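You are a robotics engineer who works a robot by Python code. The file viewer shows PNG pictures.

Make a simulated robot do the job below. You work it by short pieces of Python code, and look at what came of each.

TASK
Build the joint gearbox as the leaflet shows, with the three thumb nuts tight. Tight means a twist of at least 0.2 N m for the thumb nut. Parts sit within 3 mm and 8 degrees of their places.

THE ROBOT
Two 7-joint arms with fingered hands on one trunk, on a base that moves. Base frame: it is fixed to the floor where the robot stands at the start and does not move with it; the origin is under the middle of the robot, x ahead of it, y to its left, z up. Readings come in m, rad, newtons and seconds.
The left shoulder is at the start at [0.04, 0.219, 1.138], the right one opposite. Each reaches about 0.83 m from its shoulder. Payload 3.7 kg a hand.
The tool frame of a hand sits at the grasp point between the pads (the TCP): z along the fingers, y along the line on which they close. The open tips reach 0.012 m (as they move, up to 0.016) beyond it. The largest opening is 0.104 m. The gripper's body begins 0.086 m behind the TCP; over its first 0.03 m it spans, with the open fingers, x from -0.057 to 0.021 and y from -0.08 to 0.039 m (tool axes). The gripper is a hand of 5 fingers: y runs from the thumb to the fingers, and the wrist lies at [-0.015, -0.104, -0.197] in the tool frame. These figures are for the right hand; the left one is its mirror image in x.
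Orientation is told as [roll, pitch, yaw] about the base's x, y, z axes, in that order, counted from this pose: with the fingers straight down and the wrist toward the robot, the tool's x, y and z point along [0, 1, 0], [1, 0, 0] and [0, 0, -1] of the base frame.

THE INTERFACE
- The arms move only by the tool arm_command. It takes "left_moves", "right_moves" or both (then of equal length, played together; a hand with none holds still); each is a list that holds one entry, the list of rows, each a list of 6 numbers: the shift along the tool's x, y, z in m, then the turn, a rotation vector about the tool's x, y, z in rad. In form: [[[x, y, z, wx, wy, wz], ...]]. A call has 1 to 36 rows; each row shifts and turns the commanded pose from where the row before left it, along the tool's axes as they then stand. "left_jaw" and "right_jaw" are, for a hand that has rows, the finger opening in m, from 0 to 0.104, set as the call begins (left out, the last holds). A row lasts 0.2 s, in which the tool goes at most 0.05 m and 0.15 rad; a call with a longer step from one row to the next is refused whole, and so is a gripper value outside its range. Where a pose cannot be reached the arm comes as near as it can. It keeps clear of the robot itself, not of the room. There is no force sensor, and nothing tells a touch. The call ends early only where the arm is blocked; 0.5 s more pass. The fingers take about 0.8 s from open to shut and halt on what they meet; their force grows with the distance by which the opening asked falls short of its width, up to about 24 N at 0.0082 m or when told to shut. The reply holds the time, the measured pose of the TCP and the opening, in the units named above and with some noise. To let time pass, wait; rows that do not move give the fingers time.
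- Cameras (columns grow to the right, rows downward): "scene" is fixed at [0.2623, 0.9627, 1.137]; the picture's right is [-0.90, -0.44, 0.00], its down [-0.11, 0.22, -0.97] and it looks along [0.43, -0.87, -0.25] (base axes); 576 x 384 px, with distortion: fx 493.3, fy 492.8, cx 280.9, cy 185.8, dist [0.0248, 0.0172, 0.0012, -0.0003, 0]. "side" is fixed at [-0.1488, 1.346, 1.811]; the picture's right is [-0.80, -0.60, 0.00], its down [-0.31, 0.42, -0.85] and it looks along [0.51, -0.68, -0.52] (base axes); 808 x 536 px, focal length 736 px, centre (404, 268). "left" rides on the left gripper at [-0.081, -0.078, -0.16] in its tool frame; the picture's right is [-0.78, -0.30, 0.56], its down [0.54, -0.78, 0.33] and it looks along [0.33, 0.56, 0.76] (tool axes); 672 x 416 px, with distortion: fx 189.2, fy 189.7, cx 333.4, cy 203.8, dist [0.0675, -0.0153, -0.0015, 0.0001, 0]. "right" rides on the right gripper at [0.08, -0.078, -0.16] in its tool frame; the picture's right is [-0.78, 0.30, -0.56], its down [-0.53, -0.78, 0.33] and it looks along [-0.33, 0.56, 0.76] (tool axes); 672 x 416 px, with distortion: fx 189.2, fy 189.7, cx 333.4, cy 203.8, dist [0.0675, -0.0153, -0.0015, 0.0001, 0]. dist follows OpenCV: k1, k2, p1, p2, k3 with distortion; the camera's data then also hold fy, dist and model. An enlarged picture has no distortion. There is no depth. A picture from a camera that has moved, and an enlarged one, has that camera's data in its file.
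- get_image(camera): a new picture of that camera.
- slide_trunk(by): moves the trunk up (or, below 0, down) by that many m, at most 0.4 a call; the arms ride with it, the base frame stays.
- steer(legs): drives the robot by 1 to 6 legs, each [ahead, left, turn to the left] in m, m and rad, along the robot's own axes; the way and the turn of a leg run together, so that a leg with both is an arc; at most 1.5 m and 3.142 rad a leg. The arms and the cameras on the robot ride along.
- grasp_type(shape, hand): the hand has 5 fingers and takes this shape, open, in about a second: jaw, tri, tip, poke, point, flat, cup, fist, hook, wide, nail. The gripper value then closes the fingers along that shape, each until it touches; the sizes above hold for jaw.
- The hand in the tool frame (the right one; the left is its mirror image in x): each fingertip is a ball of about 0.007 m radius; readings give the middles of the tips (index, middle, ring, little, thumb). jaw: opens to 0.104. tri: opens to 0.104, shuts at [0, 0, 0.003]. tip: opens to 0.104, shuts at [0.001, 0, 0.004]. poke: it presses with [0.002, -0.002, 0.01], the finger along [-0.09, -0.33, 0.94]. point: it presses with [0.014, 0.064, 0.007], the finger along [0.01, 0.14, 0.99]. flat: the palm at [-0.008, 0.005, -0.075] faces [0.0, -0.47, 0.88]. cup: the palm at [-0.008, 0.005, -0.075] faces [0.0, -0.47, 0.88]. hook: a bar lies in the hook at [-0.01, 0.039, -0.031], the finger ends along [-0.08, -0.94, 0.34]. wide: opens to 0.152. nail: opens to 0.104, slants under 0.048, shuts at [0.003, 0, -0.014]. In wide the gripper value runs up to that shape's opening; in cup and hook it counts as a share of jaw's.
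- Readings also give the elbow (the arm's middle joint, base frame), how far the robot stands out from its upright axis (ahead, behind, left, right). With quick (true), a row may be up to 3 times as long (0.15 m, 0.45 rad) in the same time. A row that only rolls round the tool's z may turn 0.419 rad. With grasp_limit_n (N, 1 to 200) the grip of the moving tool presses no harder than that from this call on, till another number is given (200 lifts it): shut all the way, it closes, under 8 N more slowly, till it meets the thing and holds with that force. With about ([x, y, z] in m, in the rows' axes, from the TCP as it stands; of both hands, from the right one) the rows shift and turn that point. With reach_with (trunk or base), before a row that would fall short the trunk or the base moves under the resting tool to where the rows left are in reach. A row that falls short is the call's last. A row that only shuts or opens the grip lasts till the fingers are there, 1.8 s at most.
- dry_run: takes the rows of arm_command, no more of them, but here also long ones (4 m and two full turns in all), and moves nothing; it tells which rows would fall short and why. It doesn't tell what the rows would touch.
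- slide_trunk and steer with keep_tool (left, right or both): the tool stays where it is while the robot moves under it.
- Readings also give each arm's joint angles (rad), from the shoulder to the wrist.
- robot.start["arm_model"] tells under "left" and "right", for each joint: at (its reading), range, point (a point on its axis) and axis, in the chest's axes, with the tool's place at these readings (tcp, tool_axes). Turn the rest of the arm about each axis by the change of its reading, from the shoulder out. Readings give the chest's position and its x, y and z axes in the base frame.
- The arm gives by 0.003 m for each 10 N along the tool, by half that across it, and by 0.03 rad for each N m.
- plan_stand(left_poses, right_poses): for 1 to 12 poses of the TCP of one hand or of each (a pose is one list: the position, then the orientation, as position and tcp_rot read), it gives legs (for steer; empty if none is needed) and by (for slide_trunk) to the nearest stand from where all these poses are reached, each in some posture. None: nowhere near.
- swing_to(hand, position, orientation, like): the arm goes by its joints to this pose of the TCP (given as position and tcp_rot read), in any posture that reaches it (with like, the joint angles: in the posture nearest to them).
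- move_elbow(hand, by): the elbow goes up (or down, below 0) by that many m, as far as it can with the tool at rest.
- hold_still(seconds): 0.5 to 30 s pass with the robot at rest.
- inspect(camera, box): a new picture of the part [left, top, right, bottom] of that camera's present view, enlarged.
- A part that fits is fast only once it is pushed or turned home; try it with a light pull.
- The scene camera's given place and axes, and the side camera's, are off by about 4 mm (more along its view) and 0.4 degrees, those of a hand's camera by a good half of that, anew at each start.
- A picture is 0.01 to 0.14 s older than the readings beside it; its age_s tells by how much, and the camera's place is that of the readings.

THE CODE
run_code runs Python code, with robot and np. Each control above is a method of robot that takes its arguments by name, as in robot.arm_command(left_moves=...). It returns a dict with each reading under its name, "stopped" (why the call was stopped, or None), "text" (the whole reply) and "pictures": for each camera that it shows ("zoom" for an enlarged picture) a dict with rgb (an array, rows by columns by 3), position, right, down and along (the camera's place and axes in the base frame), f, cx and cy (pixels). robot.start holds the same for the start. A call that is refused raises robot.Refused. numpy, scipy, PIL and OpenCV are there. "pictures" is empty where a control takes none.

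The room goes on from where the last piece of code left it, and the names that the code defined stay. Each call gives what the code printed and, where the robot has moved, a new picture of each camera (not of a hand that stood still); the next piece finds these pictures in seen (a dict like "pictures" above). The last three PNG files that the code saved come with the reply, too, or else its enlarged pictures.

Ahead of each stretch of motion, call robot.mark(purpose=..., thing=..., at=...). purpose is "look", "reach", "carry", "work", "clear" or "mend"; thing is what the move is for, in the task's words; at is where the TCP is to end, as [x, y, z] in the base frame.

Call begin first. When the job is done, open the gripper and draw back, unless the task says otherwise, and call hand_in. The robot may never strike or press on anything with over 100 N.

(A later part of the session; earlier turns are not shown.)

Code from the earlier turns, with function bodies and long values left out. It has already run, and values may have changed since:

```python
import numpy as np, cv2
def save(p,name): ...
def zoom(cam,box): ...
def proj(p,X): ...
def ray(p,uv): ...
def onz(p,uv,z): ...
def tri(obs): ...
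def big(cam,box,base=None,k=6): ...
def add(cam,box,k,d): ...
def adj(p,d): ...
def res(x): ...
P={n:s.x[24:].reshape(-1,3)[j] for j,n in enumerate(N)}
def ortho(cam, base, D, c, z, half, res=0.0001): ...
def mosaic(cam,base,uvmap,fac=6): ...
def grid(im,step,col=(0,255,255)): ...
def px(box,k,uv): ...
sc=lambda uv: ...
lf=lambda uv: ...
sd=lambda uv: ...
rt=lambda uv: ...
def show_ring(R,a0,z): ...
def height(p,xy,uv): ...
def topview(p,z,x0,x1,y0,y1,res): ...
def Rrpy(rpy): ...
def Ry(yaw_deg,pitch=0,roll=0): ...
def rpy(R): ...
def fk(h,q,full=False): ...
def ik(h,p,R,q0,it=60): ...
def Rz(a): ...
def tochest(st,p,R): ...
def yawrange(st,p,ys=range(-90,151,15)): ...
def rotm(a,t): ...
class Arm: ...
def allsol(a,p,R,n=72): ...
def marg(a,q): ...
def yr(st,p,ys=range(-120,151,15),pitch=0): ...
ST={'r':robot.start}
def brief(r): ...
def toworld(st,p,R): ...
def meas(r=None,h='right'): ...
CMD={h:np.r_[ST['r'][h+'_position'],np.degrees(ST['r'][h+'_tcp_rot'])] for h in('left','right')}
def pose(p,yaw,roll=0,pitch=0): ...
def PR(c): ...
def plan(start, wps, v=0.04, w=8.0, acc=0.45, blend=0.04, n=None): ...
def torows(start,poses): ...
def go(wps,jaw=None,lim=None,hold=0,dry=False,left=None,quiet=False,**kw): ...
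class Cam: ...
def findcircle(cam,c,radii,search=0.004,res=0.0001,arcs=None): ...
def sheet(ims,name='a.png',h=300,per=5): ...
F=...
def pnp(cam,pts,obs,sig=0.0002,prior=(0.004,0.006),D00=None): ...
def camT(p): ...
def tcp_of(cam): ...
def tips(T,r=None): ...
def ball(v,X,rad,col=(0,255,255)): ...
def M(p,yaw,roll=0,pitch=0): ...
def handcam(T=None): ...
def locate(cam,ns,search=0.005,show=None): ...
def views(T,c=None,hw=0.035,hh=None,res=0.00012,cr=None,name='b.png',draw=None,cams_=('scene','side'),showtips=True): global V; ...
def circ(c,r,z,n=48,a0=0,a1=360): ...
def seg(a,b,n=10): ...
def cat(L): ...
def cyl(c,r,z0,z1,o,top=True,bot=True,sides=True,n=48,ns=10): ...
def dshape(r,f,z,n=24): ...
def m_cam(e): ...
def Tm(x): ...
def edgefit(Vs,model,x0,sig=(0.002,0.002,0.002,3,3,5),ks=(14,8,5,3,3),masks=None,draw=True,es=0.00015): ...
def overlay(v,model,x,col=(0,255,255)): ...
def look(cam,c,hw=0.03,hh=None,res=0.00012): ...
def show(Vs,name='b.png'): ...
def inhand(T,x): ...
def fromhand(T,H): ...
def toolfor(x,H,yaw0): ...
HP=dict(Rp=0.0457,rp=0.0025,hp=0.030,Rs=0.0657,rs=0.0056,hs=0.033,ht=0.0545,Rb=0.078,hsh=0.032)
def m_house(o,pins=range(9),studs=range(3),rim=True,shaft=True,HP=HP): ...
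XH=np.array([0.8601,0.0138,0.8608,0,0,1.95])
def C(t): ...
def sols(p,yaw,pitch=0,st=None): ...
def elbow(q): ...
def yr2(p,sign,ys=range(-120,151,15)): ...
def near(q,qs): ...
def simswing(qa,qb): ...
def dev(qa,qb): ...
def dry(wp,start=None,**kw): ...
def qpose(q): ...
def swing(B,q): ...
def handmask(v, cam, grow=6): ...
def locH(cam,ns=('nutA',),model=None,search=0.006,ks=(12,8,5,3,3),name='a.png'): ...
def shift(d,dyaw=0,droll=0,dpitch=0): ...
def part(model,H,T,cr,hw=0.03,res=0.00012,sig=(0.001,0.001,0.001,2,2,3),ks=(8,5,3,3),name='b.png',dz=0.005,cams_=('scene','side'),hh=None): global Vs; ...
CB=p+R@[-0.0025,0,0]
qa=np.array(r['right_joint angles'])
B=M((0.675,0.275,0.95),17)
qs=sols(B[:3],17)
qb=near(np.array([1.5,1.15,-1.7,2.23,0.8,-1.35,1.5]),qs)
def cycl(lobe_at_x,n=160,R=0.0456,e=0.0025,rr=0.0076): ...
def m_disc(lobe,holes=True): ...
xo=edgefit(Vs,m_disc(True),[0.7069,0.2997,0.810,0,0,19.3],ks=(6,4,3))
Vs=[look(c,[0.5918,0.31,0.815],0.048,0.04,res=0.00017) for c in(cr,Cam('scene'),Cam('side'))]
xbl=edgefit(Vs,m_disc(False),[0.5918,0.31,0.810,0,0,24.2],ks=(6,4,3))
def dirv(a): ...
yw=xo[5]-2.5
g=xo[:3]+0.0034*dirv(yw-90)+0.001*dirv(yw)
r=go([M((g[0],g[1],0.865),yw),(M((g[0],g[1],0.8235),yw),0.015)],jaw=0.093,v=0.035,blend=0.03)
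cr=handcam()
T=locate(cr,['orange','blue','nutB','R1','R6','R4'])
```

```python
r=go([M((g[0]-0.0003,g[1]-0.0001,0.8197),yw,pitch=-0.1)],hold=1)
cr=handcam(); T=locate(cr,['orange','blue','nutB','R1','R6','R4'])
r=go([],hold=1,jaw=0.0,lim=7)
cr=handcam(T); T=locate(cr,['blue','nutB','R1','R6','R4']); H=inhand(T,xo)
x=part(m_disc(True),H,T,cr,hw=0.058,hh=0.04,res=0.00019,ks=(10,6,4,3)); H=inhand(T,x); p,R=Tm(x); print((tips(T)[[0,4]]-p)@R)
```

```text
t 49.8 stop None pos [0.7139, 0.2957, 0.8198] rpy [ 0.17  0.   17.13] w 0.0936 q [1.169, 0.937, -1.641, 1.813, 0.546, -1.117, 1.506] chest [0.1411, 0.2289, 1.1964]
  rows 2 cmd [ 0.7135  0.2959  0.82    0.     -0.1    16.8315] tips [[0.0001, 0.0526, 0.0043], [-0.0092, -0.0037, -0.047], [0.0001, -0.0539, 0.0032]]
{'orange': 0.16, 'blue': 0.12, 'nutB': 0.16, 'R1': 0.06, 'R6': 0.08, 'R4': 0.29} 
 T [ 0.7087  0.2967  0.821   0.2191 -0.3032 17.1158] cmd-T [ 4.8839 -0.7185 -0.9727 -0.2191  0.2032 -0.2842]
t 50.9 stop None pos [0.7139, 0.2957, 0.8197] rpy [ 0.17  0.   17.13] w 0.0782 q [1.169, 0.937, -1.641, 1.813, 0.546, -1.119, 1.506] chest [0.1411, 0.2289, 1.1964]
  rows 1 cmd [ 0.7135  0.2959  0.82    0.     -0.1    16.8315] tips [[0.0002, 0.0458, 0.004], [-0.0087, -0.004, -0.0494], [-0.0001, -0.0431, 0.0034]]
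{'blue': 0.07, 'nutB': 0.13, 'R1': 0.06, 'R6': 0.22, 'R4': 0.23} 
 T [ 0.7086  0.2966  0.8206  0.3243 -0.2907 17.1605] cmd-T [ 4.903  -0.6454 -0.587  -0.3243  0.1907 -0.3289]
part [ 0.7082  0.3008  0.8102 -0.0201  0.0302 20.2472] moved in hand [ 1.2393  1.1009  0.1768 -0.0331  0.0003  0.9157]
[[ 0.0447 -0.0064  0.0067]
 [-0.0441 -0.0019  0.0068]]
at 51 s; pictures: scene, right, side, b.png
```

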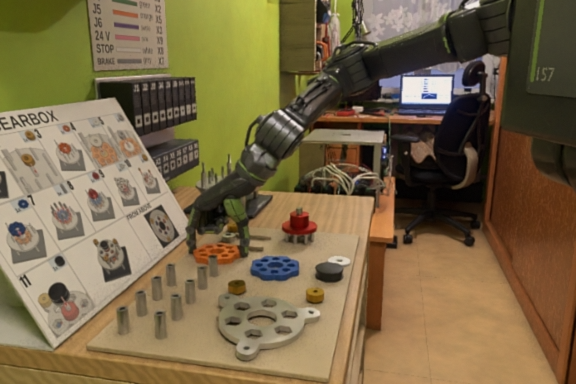

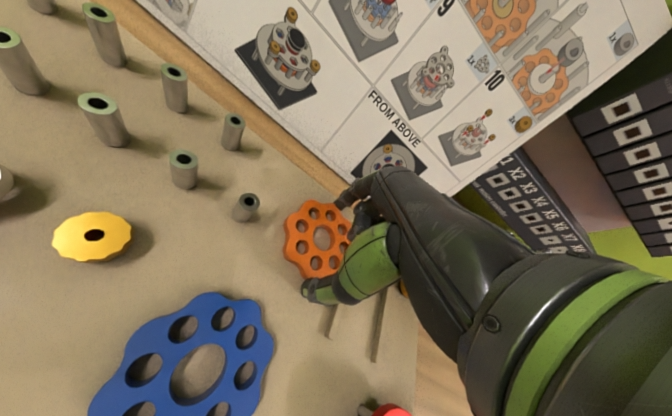

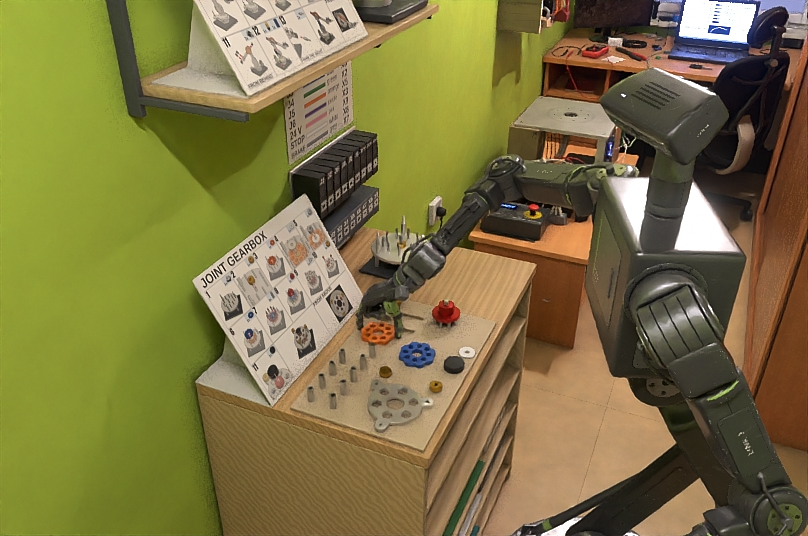

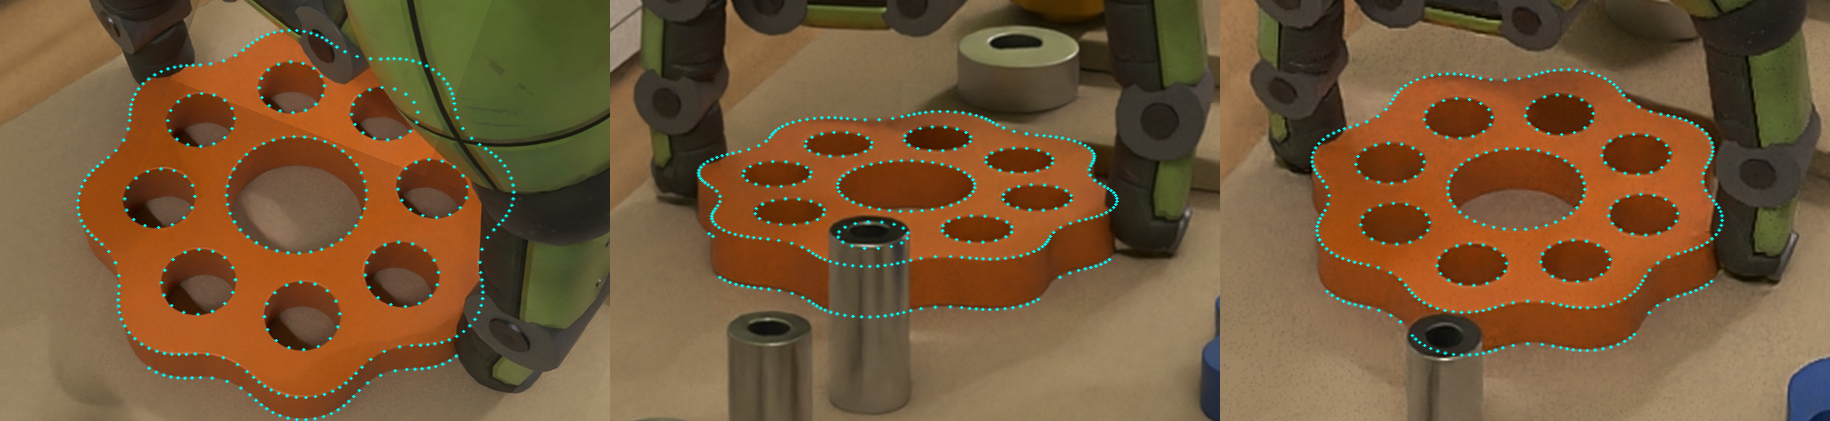

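```python
robot.mark(purpose='carry',thing='orange cycloid disc',at=[0.863,0.008,0.878])
r=go([shift(np.r_[0,0,0.025])],v=0.009)
cr=handcam(); T=locate(cr,['blue','nutB','R1','R6','R4'])
x=part(m_disc(True),H,T,cr,hw=0.058,hh=0.04,res=0.00019,ks=(16,10,6,4,3),sig=(0.002,0.002,0.002,8,8,3)); H=inhand(T,x); p,R=Tm(x); print((tips(T)[[0,4]]-p)@R)
```

```text
t 52.2 stop None pos [0.7125, 0.2959, 0.8448] rpy [ 0.06  0.   17.13] w 0.0764 q [1.208, 0.958, -1.614, 1.857, 0.593, -1.162, 1.475] chest [0.1411, 0.2289, 1.1964]
  rows 5 cmd [ 0.7135  0.2959  0.845   0.     -0.1    16.8315] tips [[0.0002, 0.0458, 0.004], [-0.0093, -0.004, -0.0578], [-0.0001, -0.0431, 0.0034]]
{'blue': 0.03, 'nutB': 0.11, 'R1': 0.05, 'R6': 0.08, 'R4': 0.07} 
 T [ 0.7087  0.2973  0.8456  0.1301 -0.1587 17.0411] cmd-T [ 4.8565 -1.4069 -0.5952 -0.1301  0.0587 -0.2095]
part [ 0.7089  0.3017  0.8347 -0.8028  0.119  20.5347] moved in hand [ 0.6651  0.1438 -0.477  -0.5959 -0.0536  0.408 ]
[[ 0.044  -0.0067  0.007 ]
 [-0.0448 -0.0016  0.0073]]
at 52 s; pictures: scene, right, side, b.png
```

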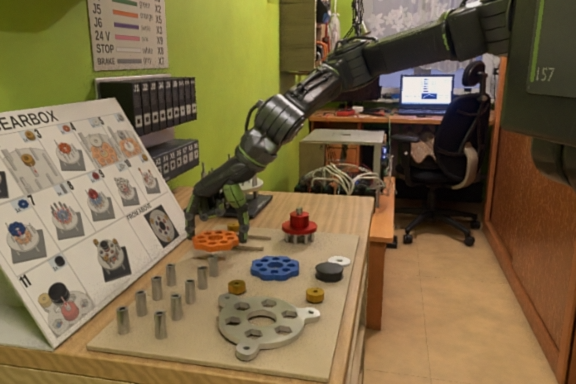

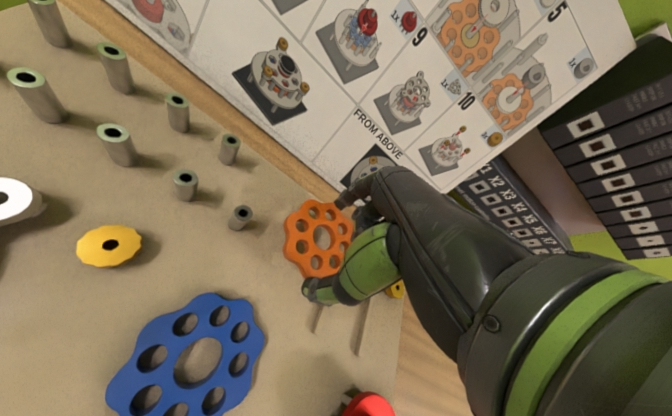

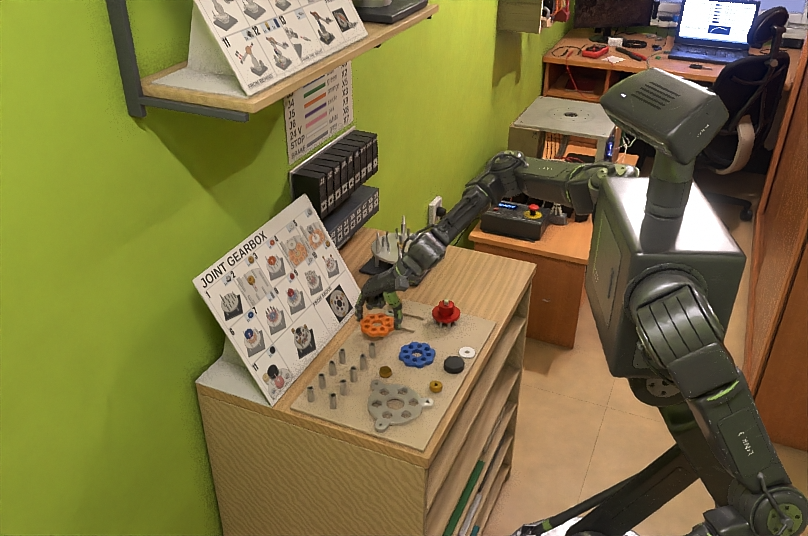

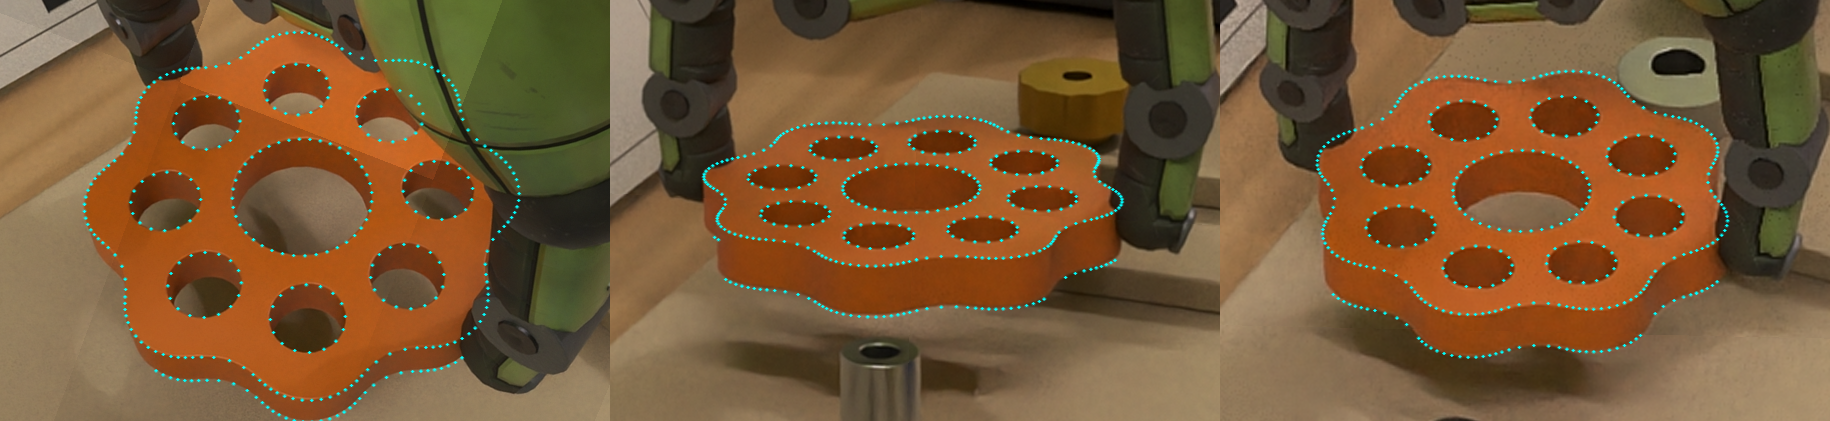

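```python
OFF=CMD['right']-T
def unlevel(tg): return tg
XO=np.array([CB[0],CB[1],0.898,0,0,34.6]); tg=toolfor(XO,H,30); print(tg)
wp=[M((0.725,0.27,0.94),18),C(tg)+[-0.01,0.02,0.055,0,0,0],C(tg)+[0,0,0.03,0,0,0],(C(tg),0.012)]
print(dry(wp,v=0.035,blend=0.05)); r=go(wp,v=0.035,blend=0.05)
cr=handcam()
def m_house2(o): return m_house(o,pins=range(1,7))
T=locH(cr,('nutA','gray'),name='a.png'); OFF=CMD['right']-T
x=part(m_disc(True),H,T,cr,hw=0.058,hh=0.04,res=0.00019,ks=(16,10,6,4,3),sig=(0.002,0.002,0.002,8,8,3)); H=inhand(T,x)
```

```text
[ 0.8616  0.0066  0.9089  0.9386 -0.2285 31.1028]
(15, 'every row is in reach')
t 56.2 stop None pos [0.8656, 0.0065, 0.9078] rpy [ 0.92 -0.29 30.88] w 0.0769 q [1.206, 1.459, -1.466, 1.285, 1.744, -0.67, -0.197] chest [0.1409, 0.228, 1.1974]
  rows 15 cmd [ 0.8664  0.0052  0.9083  0.9386 -0.2285 31.1028] tips [[0.0002, 0.0458, 0.004], [-0.0084, -0.0026, -0.0583], [-0.0016, -0.0449, 0.0026]]
res [0.09 0.05 0.02 0.06 0.05 0.1  0.09 0.01 0.19 0.2 ] 
 T [ 0.8599  0.0078  0.9087  0.8828 -0.4889 30.8447] cmd-T [ 6.4915 -2.5721 -0.4614  0.0559  0.2605  0.2582]
part [ 0.859   0.0121  0.8978 -0.4703 -0.1531 34.8273] moved in hand [-0.056  -0.1411 -0.0631 -0.3987  0.1035  0.4856]
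at 56 s; pictures: scene, right, side, a.png, b.png
```

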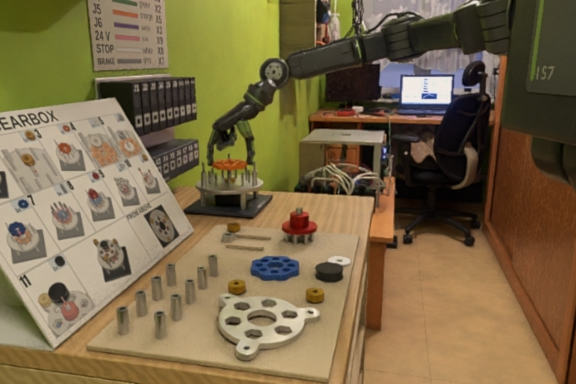

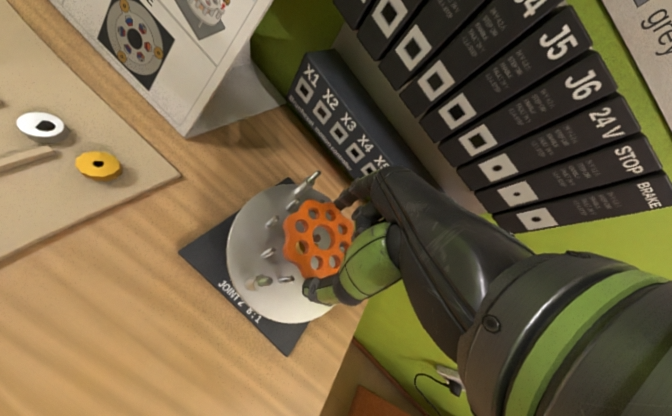

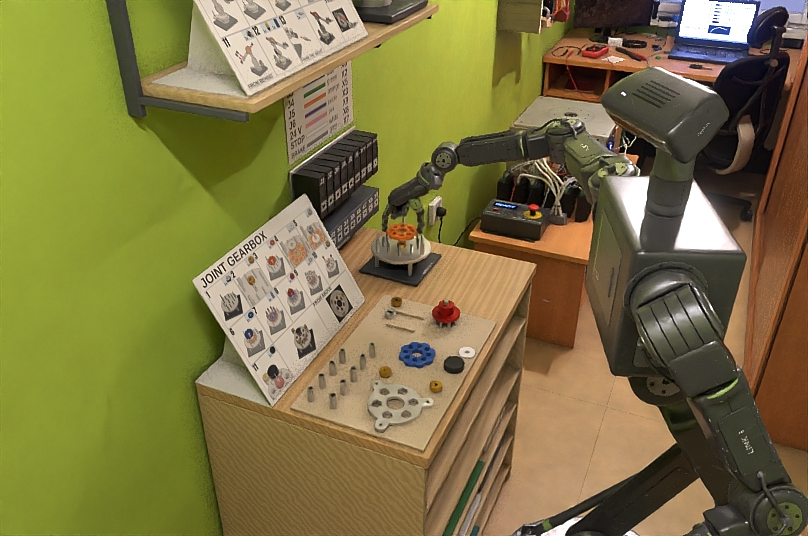

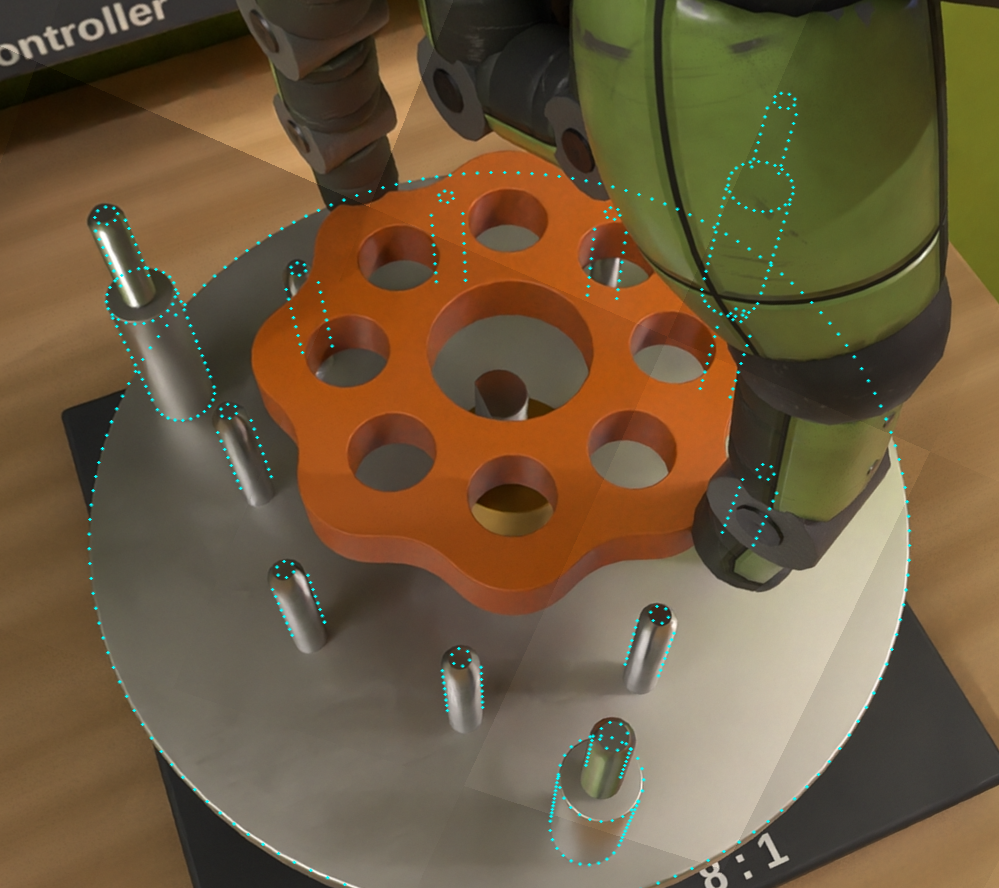

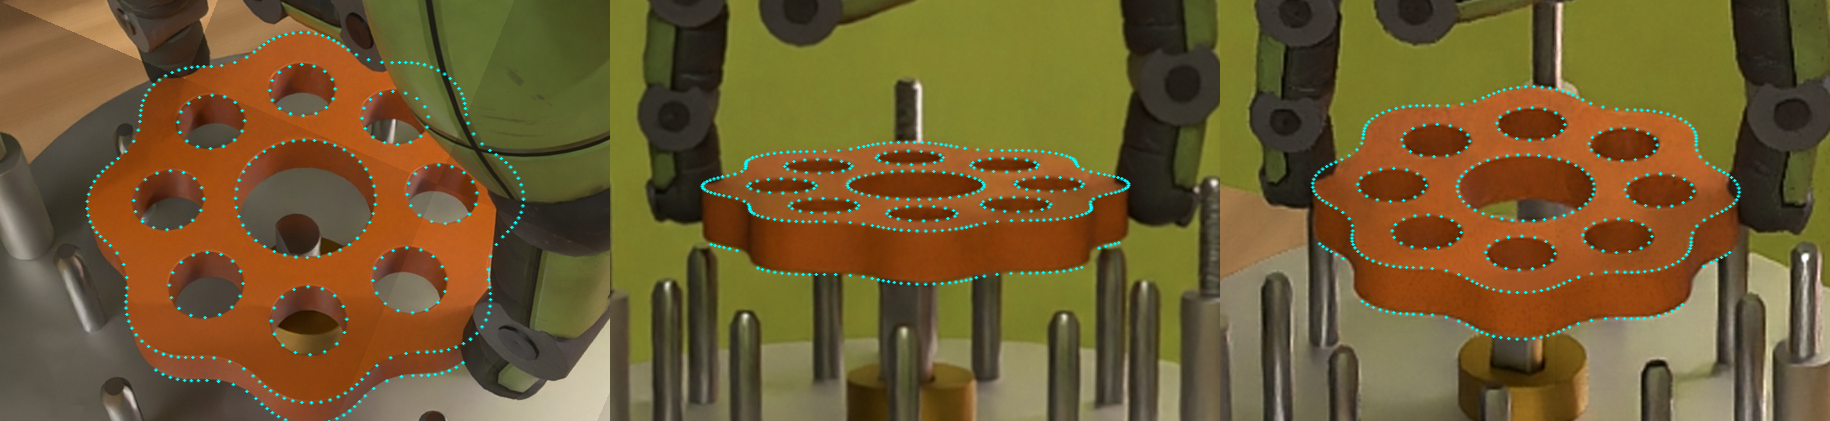

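```python
def orange_mask(v):
    f=cv2.GaussianBlur(v['raw'],(0,0),2).astype(float); return ((f[...,0]>f[...,2]*2.6)&(f[...,0]>f[...,1]*1.55))|(f[...,2]>f[...,0]*1.4)
_hm=handmask
def handmask(v,cam,grow=6):
    f0=_hm(v,cam,grow); M_=cv2.erode(cv2.morphologyEx(orange_mask(v).astype(np.uint8),cv2.MORPH_OPEN,np.ones((7,7),np.uint8)),np.ones((1,1),np.uint8)); M_=cv2.dilate(M_,np.ones((9,9),np.uint8)); H_,W_=M_.shape
    return lambda q,X:f0(q,X)&(M_[np.clip(q[:,1].astype(int),0,H_-1),np.clip(q[:,0].astype(int),0,W_-1)]==0)
d=np.r_[CB[:2],0.8735]-x[:3]
r=go([shift(np.r_[d[:2],-0.007],dyaw=-0.2,droll=0.4),shift(d,dyaw=-0.2,droll=0.4)],v=0.008,blend=0.005)
cr=handcam(); T=locH(cr,('nutA','gray'),name=None); OFF=CMD['right']-T
x=part(m_disc(True),H,T,cr,hw=0.058,hh=0.04,res=0.00019,ks=(10,6,4,3),sig=(0.002,0.002,0.002,8,8,3)); H=inhand(T,x); print((x[:2]-CB[:2])*1e3)
```

```text
t 57.7 stop None pos [0.8677, 0.0045, 0.8839] rpy [ 1.55 -0.4  30.77] w 0.076 q [1.19, 1.426, -1.532, 1.227, 1.833, -0.599, -0.269] chest [0.14, 0.2273, 1.1996]
  rows 5 cmd [ 0.8681  0.0042  0.884   1.3386 -0.2285 30.9028] tips [[0.0002, 0.0458, 0.004], [-0.0084, -0.0026, -0.0583], [-0.0016, -0.0449, 0.0026]]
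res [0.09 0.06 0.04 0.03 0.02 0.07 0.09 0.02 0.15 0.16] 
 T [ 0.8622  0.0062  0.8854  1.4151 -0.5096 30.8028] cmd-T [ 5.8276 -2.0528 -1.4156 -0.0765  0.2812  0.1   ]
part [ 0.8612  0.0107  0.8745 -0.0564 -0.0796 34.835 ] moved in hand [-0.0537  0.0059  0.0135 -0.1156  0.1312  0.0467]
[ 0.5645 -0.4238]
at 58 s; pictures: scene, right, side, b.png
```

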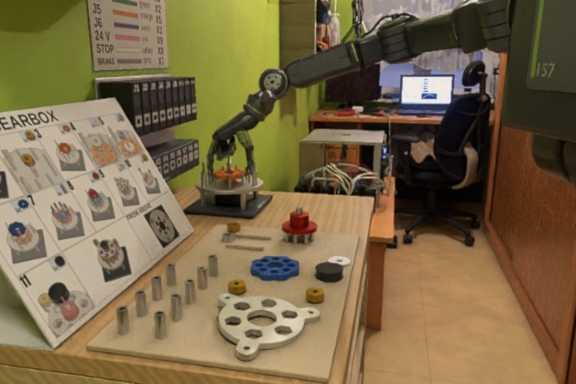

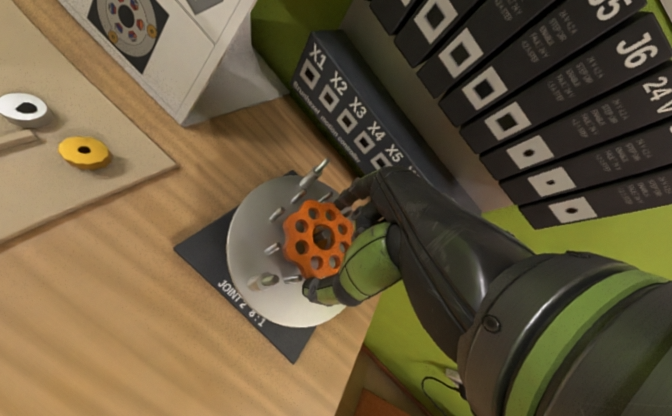

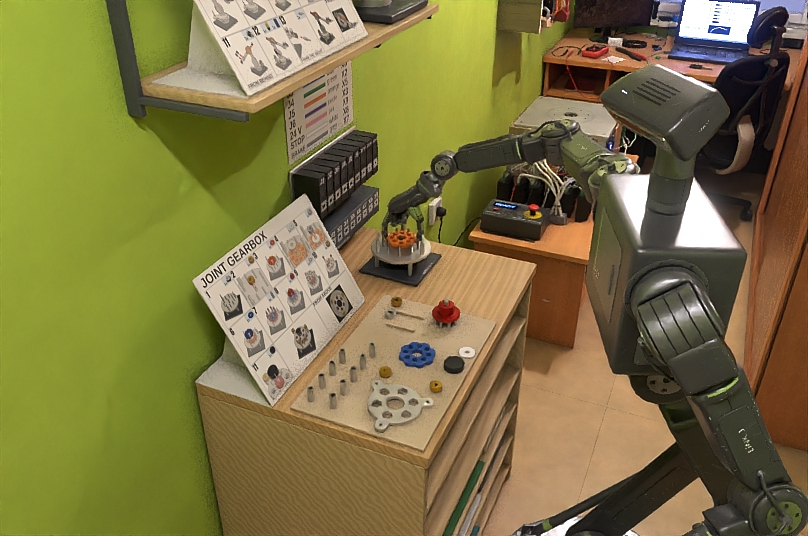

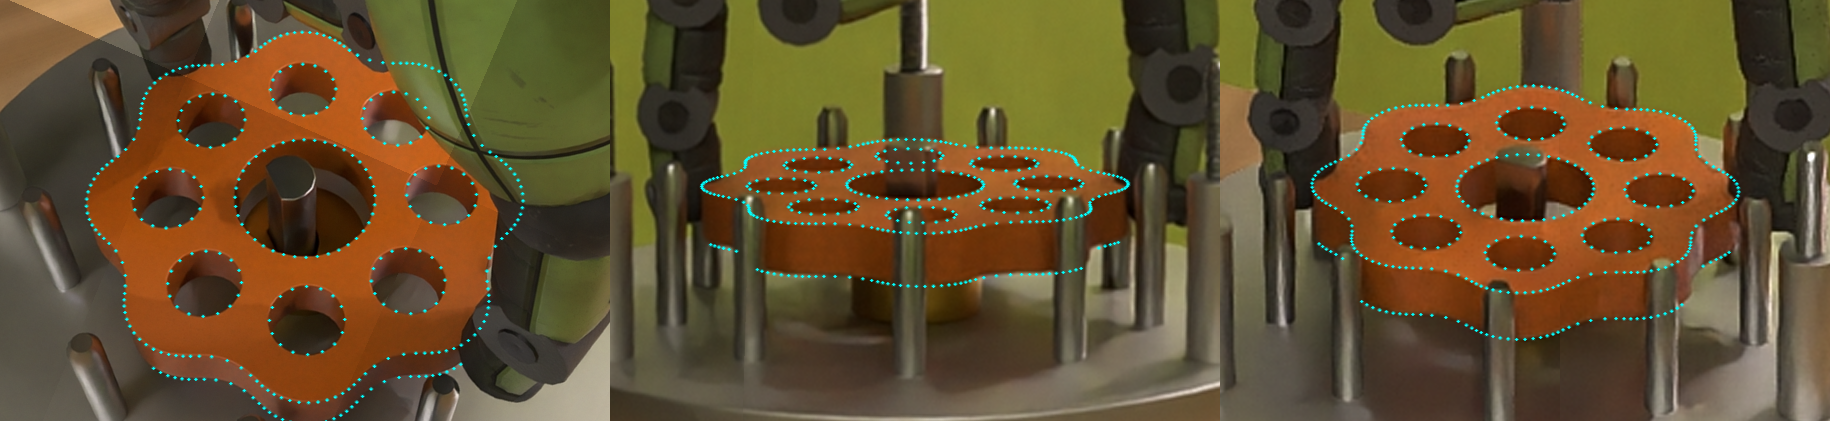

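```python
def step(d,model,dyaw=0,v=0.004,name=None,ns=('nutA','gray'),hw=0.058,hh=0.04,res=0.00019,sig=(0.002,0.002,0.002,8,8,3),ks=(10,6,4,3),hold=0,keepH=False,**kw):
    global cr,T,x,H,OFF
    r=go([shift(np.array(d,float),dyaw=dyaw,**kw)],v=v,hold=hold,quiet=True)
    cr=handcam(); T=locH(cr,ns,name=None); OFF=CMD['right']-T
    x=part(model,H,T,cr,hw=hw,hh=hh,res=res,ks=ks,sig=sig,name=name)
    if not keepH: H=inhand(T,x)
    return r
step([-0.0004,0.0003,-0.003],m_disc(True)); e=CB[:2]-x[:2]; print(e*1e3)
if np.linalg.norm(e)<0.00055:
    step([e[0]*0.7,e[1]*0.7,-0.007],m_disc(True),v=0.003,name='b.png')
```

```text
res [0.09 0.06 0.04 0.03 0.01 0.06 0.1  0.02 0.17 0.14] 
 T [ 0.8613  0.0071  0.8826  1.3854 -0.5451 30.8143] cmd-T [ 6.3205 -2.6443 -1.6163 -0.0467  0.3166  0.0885]
part [ 0.8597  0.0118  0.8714  0.0531 -0.4762 33.7021] moved in hand [-0.6153  0.3022 -0.2934  0.1416 -0.3633 -1.1443]
[ 0.9359 -0.7682]
at 59 s; pictures: scene, side, 929_zoom.png, 930_zoom.png, 931_zoom.png
```

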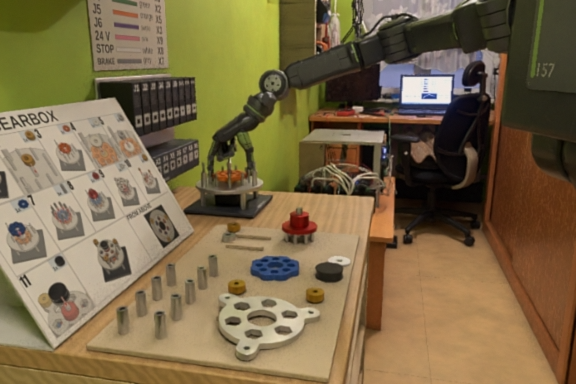

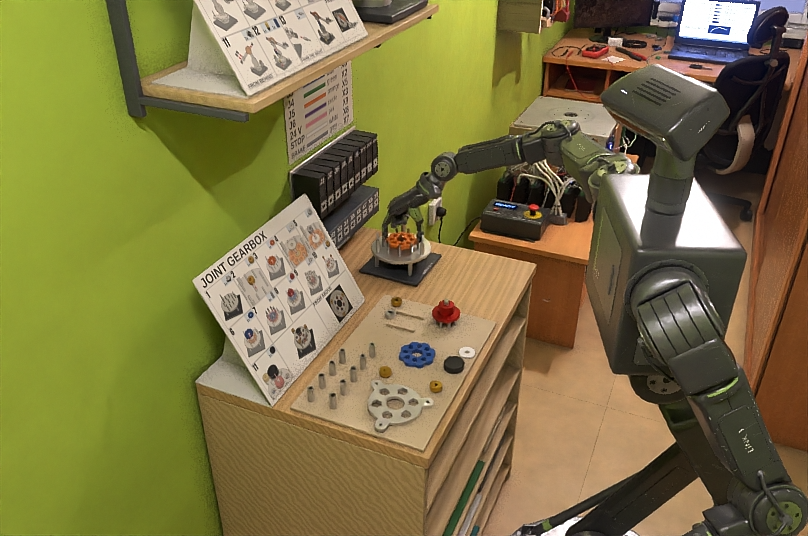

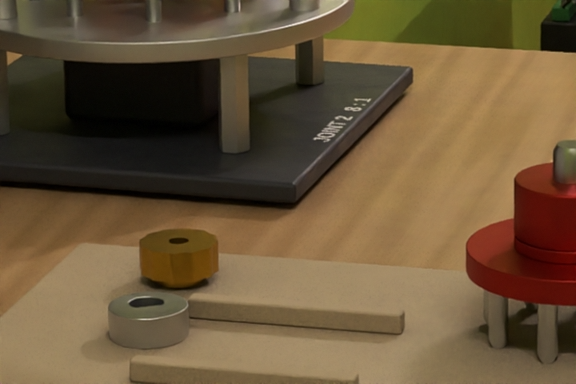

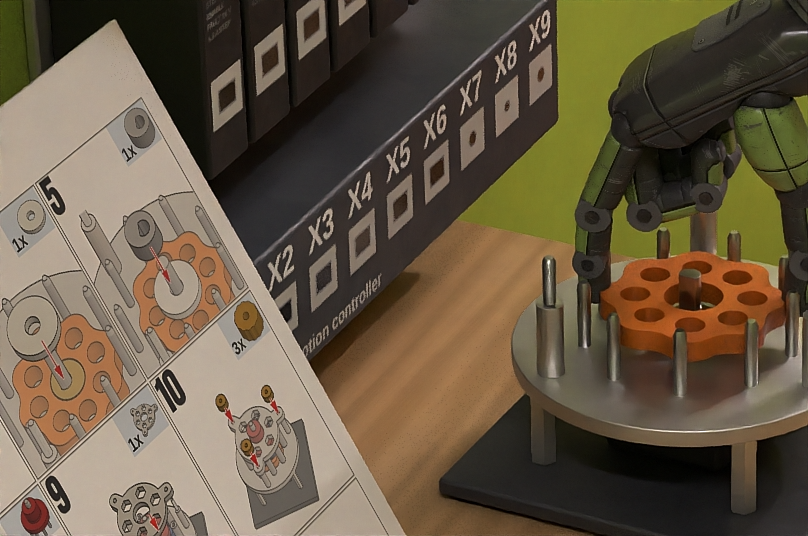

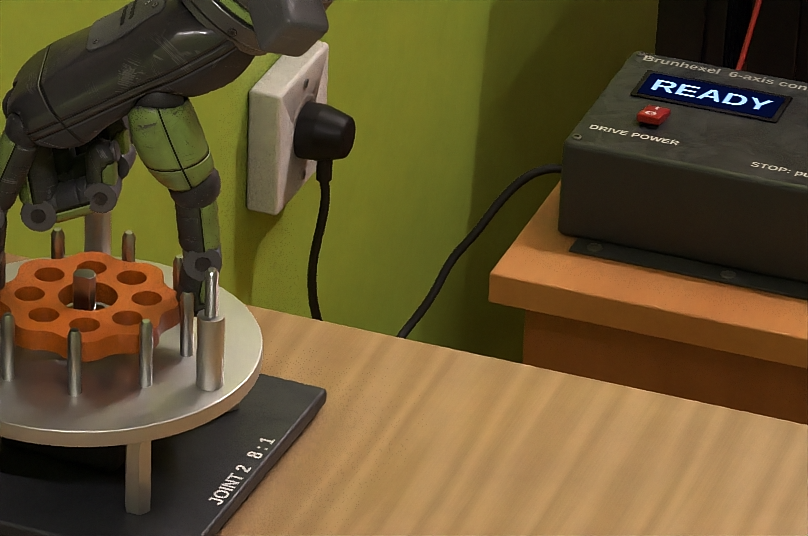

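```python
print(ST['r']['right_fingertips']); show(Vs,'b.png')
ft=tips(T); cs=Cam('side'); cc=Cam('scene')
show([look(c,f+[0,0,0.008],0.02,0.022,res=0.00011) for f in(ft[0],ft[4]) for c in(cr,cs)],'a.png')
pinsxy=np.array([XH[:3]+HP['Rp']*dirv(XH[5]+40*k) for k in range(9)])
for f in (ft[0],ft[4]): print(f,np.sort(np.linalg.norm(pinsxy[:,:2]-f[:2],axis=1))[:2])
```

```text
[[-0.0001, 0.0453, 0.0038], [-0.0084, -0.0026, -0.0583], [-0.0262, -0.0053, -0.0655], [-0.0374, -0.0066, -0.071], [0.0007, -0.0448, 0.0028]]
[0.9003 0.0304 0.8792] [0.0153 0.0159]
[ 0.8225 -0.0151  0.8794] [0.0128 0.0197]
at 59 s; pictures: b.png, a.png
```

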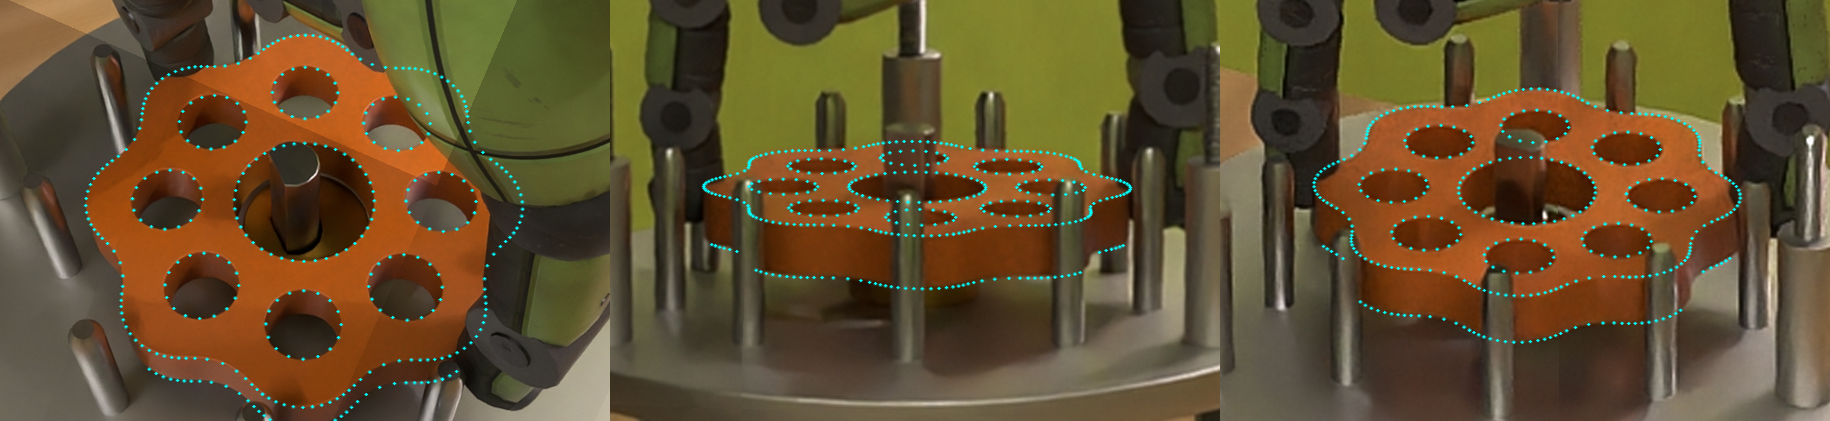

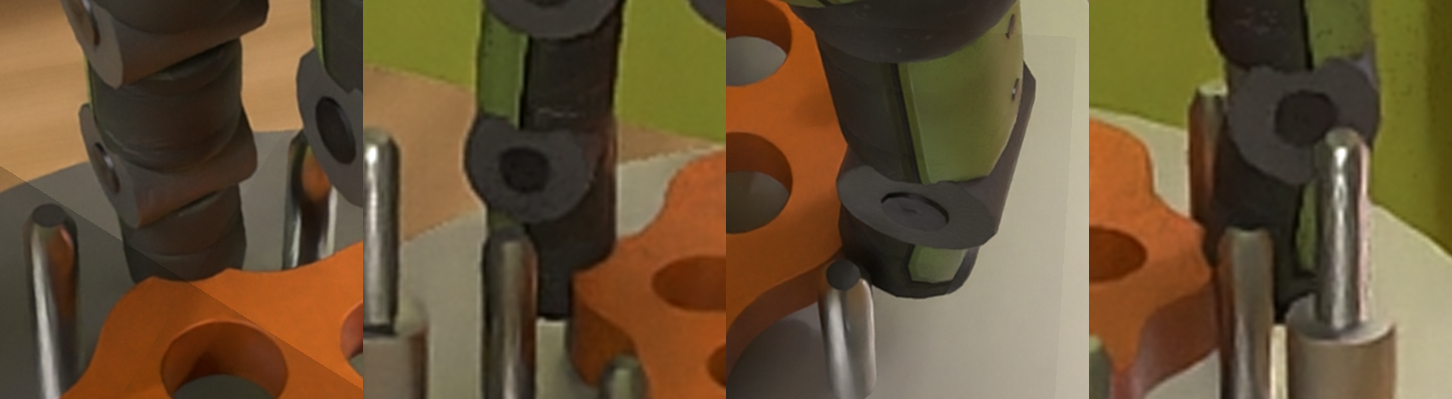

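```python
step([0.0004,-0.0003,-0.0005],m_disc(True),dyaw=0.7,hold=1,name='a.png'); e=CB[:2]-x[:2]; print(e*1e3)
if np.linalg.norm(e)<0.0006:
    step([0,0,-0.006],m_disc(True),v=0.003,name='b.png')
```

```text
res [0.1  0.07 0.04 0.03 0.03 0.08 0.1  0.01 0.16 0.18] 
 T [ 0.8618  0.0061  0.8822  1.4163 -0.5188 31.345 ] cmd-T [ 6.2783 -1.8953 -1.7672 -0.0776  0.2904  0.2579]
part [ 0.8604  0.0108  0.871   0.0076 -0.3128 34.5013] moved in hand [ 0.3262 -0.0192 -0.0869 -0.0777  0.1387  0.2686]
[0.2185 0.3128]
res [0.07 0.03 0.02 0.02 0.01 0.06 0.07 0.01 0.16 0.16] 
 T [ 0.8621  0.0066  0.876   1.488  -0.5553 31.3136] cmd-T [ 5.9182 -2.3692 -1.5333 -0.1493  0.3268  0.2892]
part [ 0.861   0.0107  0.8652 -0.2098 -0.117  35.3993] moved in hand [ 0.2196 -0.523   0.4326 -0.287   0.2361  0.9291]
at 61 s; pictures: scene, right, side, a.png, b.png
```

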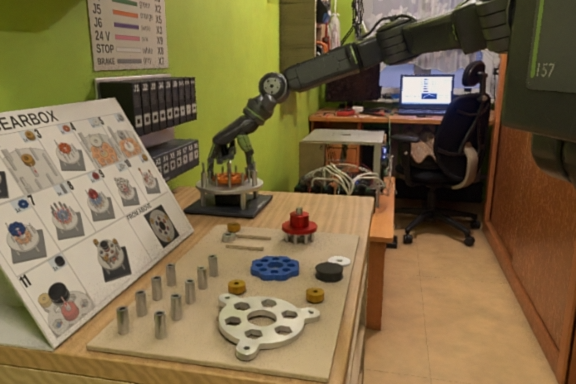

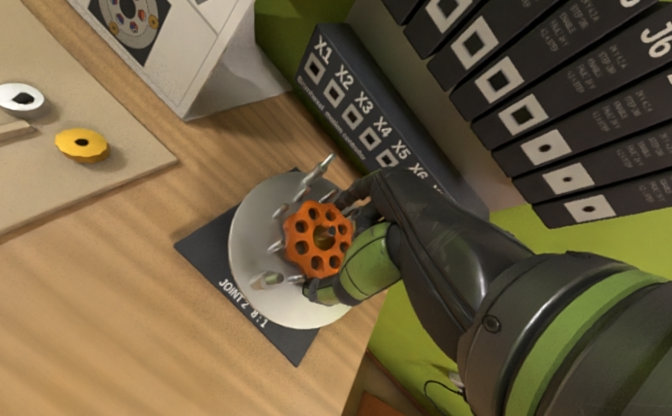

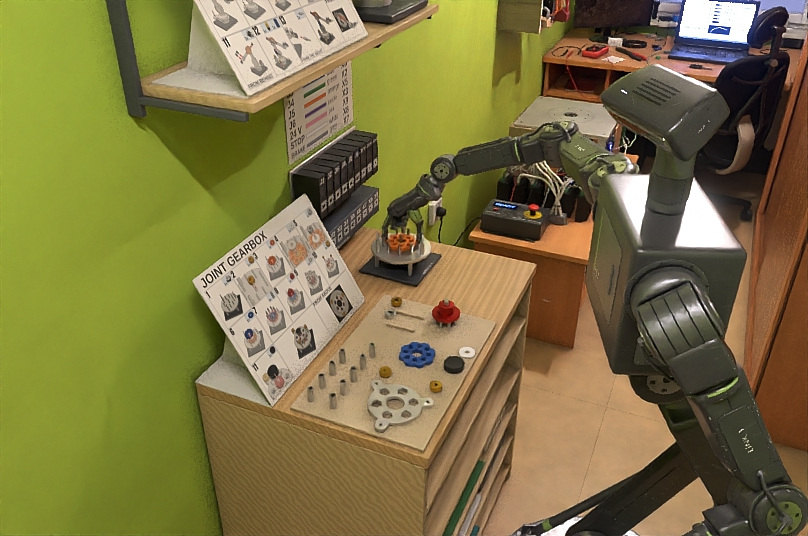

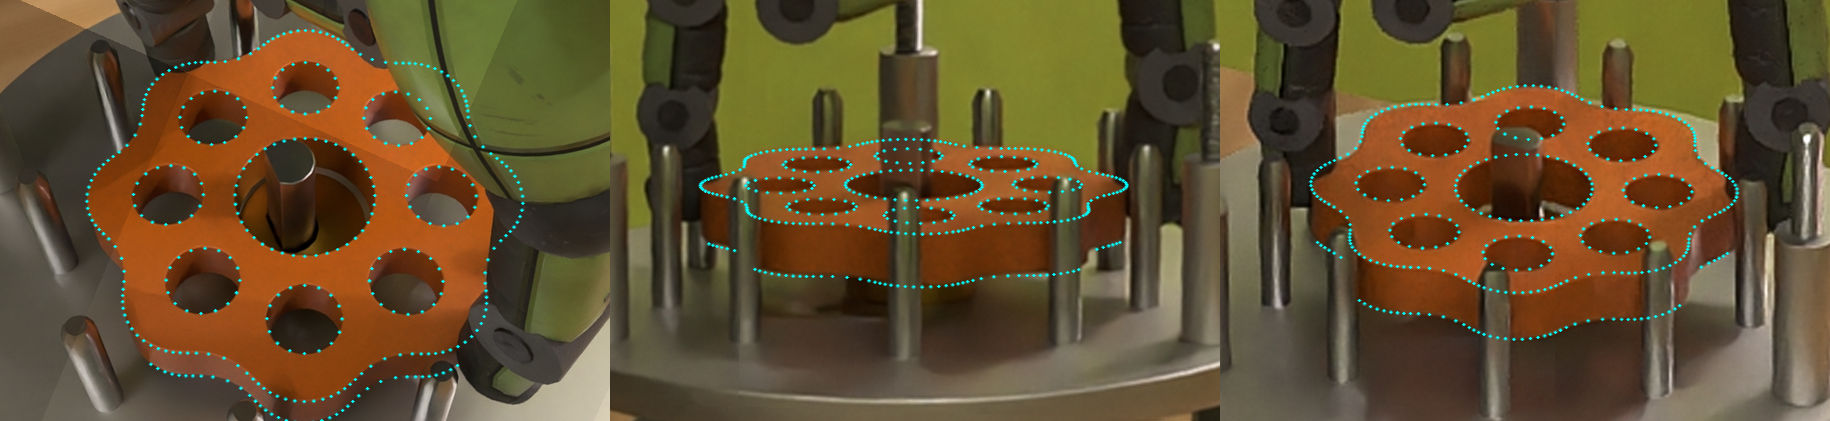

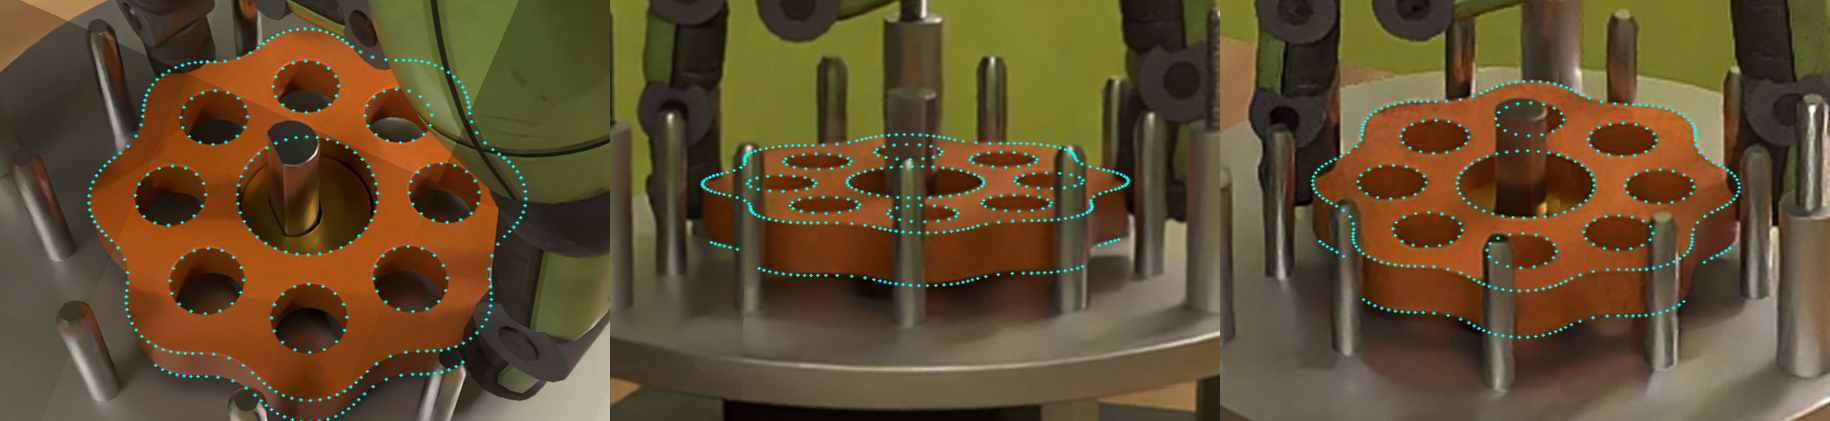

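```python
r=go([shift(np.r_[-0.0001,0,-0.004],dyaw=-0.5)],v=0.003)
robot.mark(purpose='clear',thing='orange cycloid disc',at=[0.862,0.007,0.94])
r=go([],hold=1,jaw=0.089)
cr=handcam(); T=locH(cr,('nutA','gray'),name=None); OFF=CMD['right']-T
Vs=[look(c,[CB[0],CB[1],0.866],0.058,0.04,res=0.00019) for c in [cr,Cam('scene'),Cam('side')]]
xo=edgefit(Vs,m_disc(True),[CB[0],CB[1],0.8606,0,0,34.8],ks=(8,5,3,3)); print(xo); show(Vs)
```

```text
t 61.7 stop None pos [0.8678, 0.0051, 0.8706] rpy [ 1.55 -0.4  31.46] w 0.077 q [1.154, 1.405, -1.532, 1.197, 1.878, -0.569, -0.318] chest [0.1401, 0.2275, 1.1996]
  rows 3 cmd [ 0.868   0.0042  0.8705  1.3386 -0.2285 31.1028] tips [[-0.0001, 0.0453, 0.0038], [-0.0084, -0.0026, -0.0583], [-0.0018, -0.044, 0.0027]]
t 63.0 stop None pos [0.8678, 0.0051, 0.8707] rpy [ 1.6  -0.4  31.23] w 0.0896 q [1.154, 1.405, -1.532, 1.197, 1.878, -0.569, -0.318] chest [0.1401, 0.2275, 1.1996]
  rows 1 cmd [ 0.868   0.0042  0.8705  1.3386 -0.2285 31.1028] tips [[-0.0006, 0.0508, 0.0041], [-0.0087, -0.0031, -0.0477], [-0.0003, -0.0526, 0.0029]]
res [0.08 0.05 0.04 0.05 0.02 0.05 0.07 0.03 0.22 0.14] 
 T [ 0.8627  0.0068  0.8712  1.4334 -0.4963 31.266 ] cmd-T [ 5.2315 -2.6095 -0.7723 -0.0948  0.2679 -0.1632]
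[ 0.8615  0.0111  0.8601 -0.1041 -0.0019 35.1871]
at 63 s; pictures: scene, right, side, b.png
```

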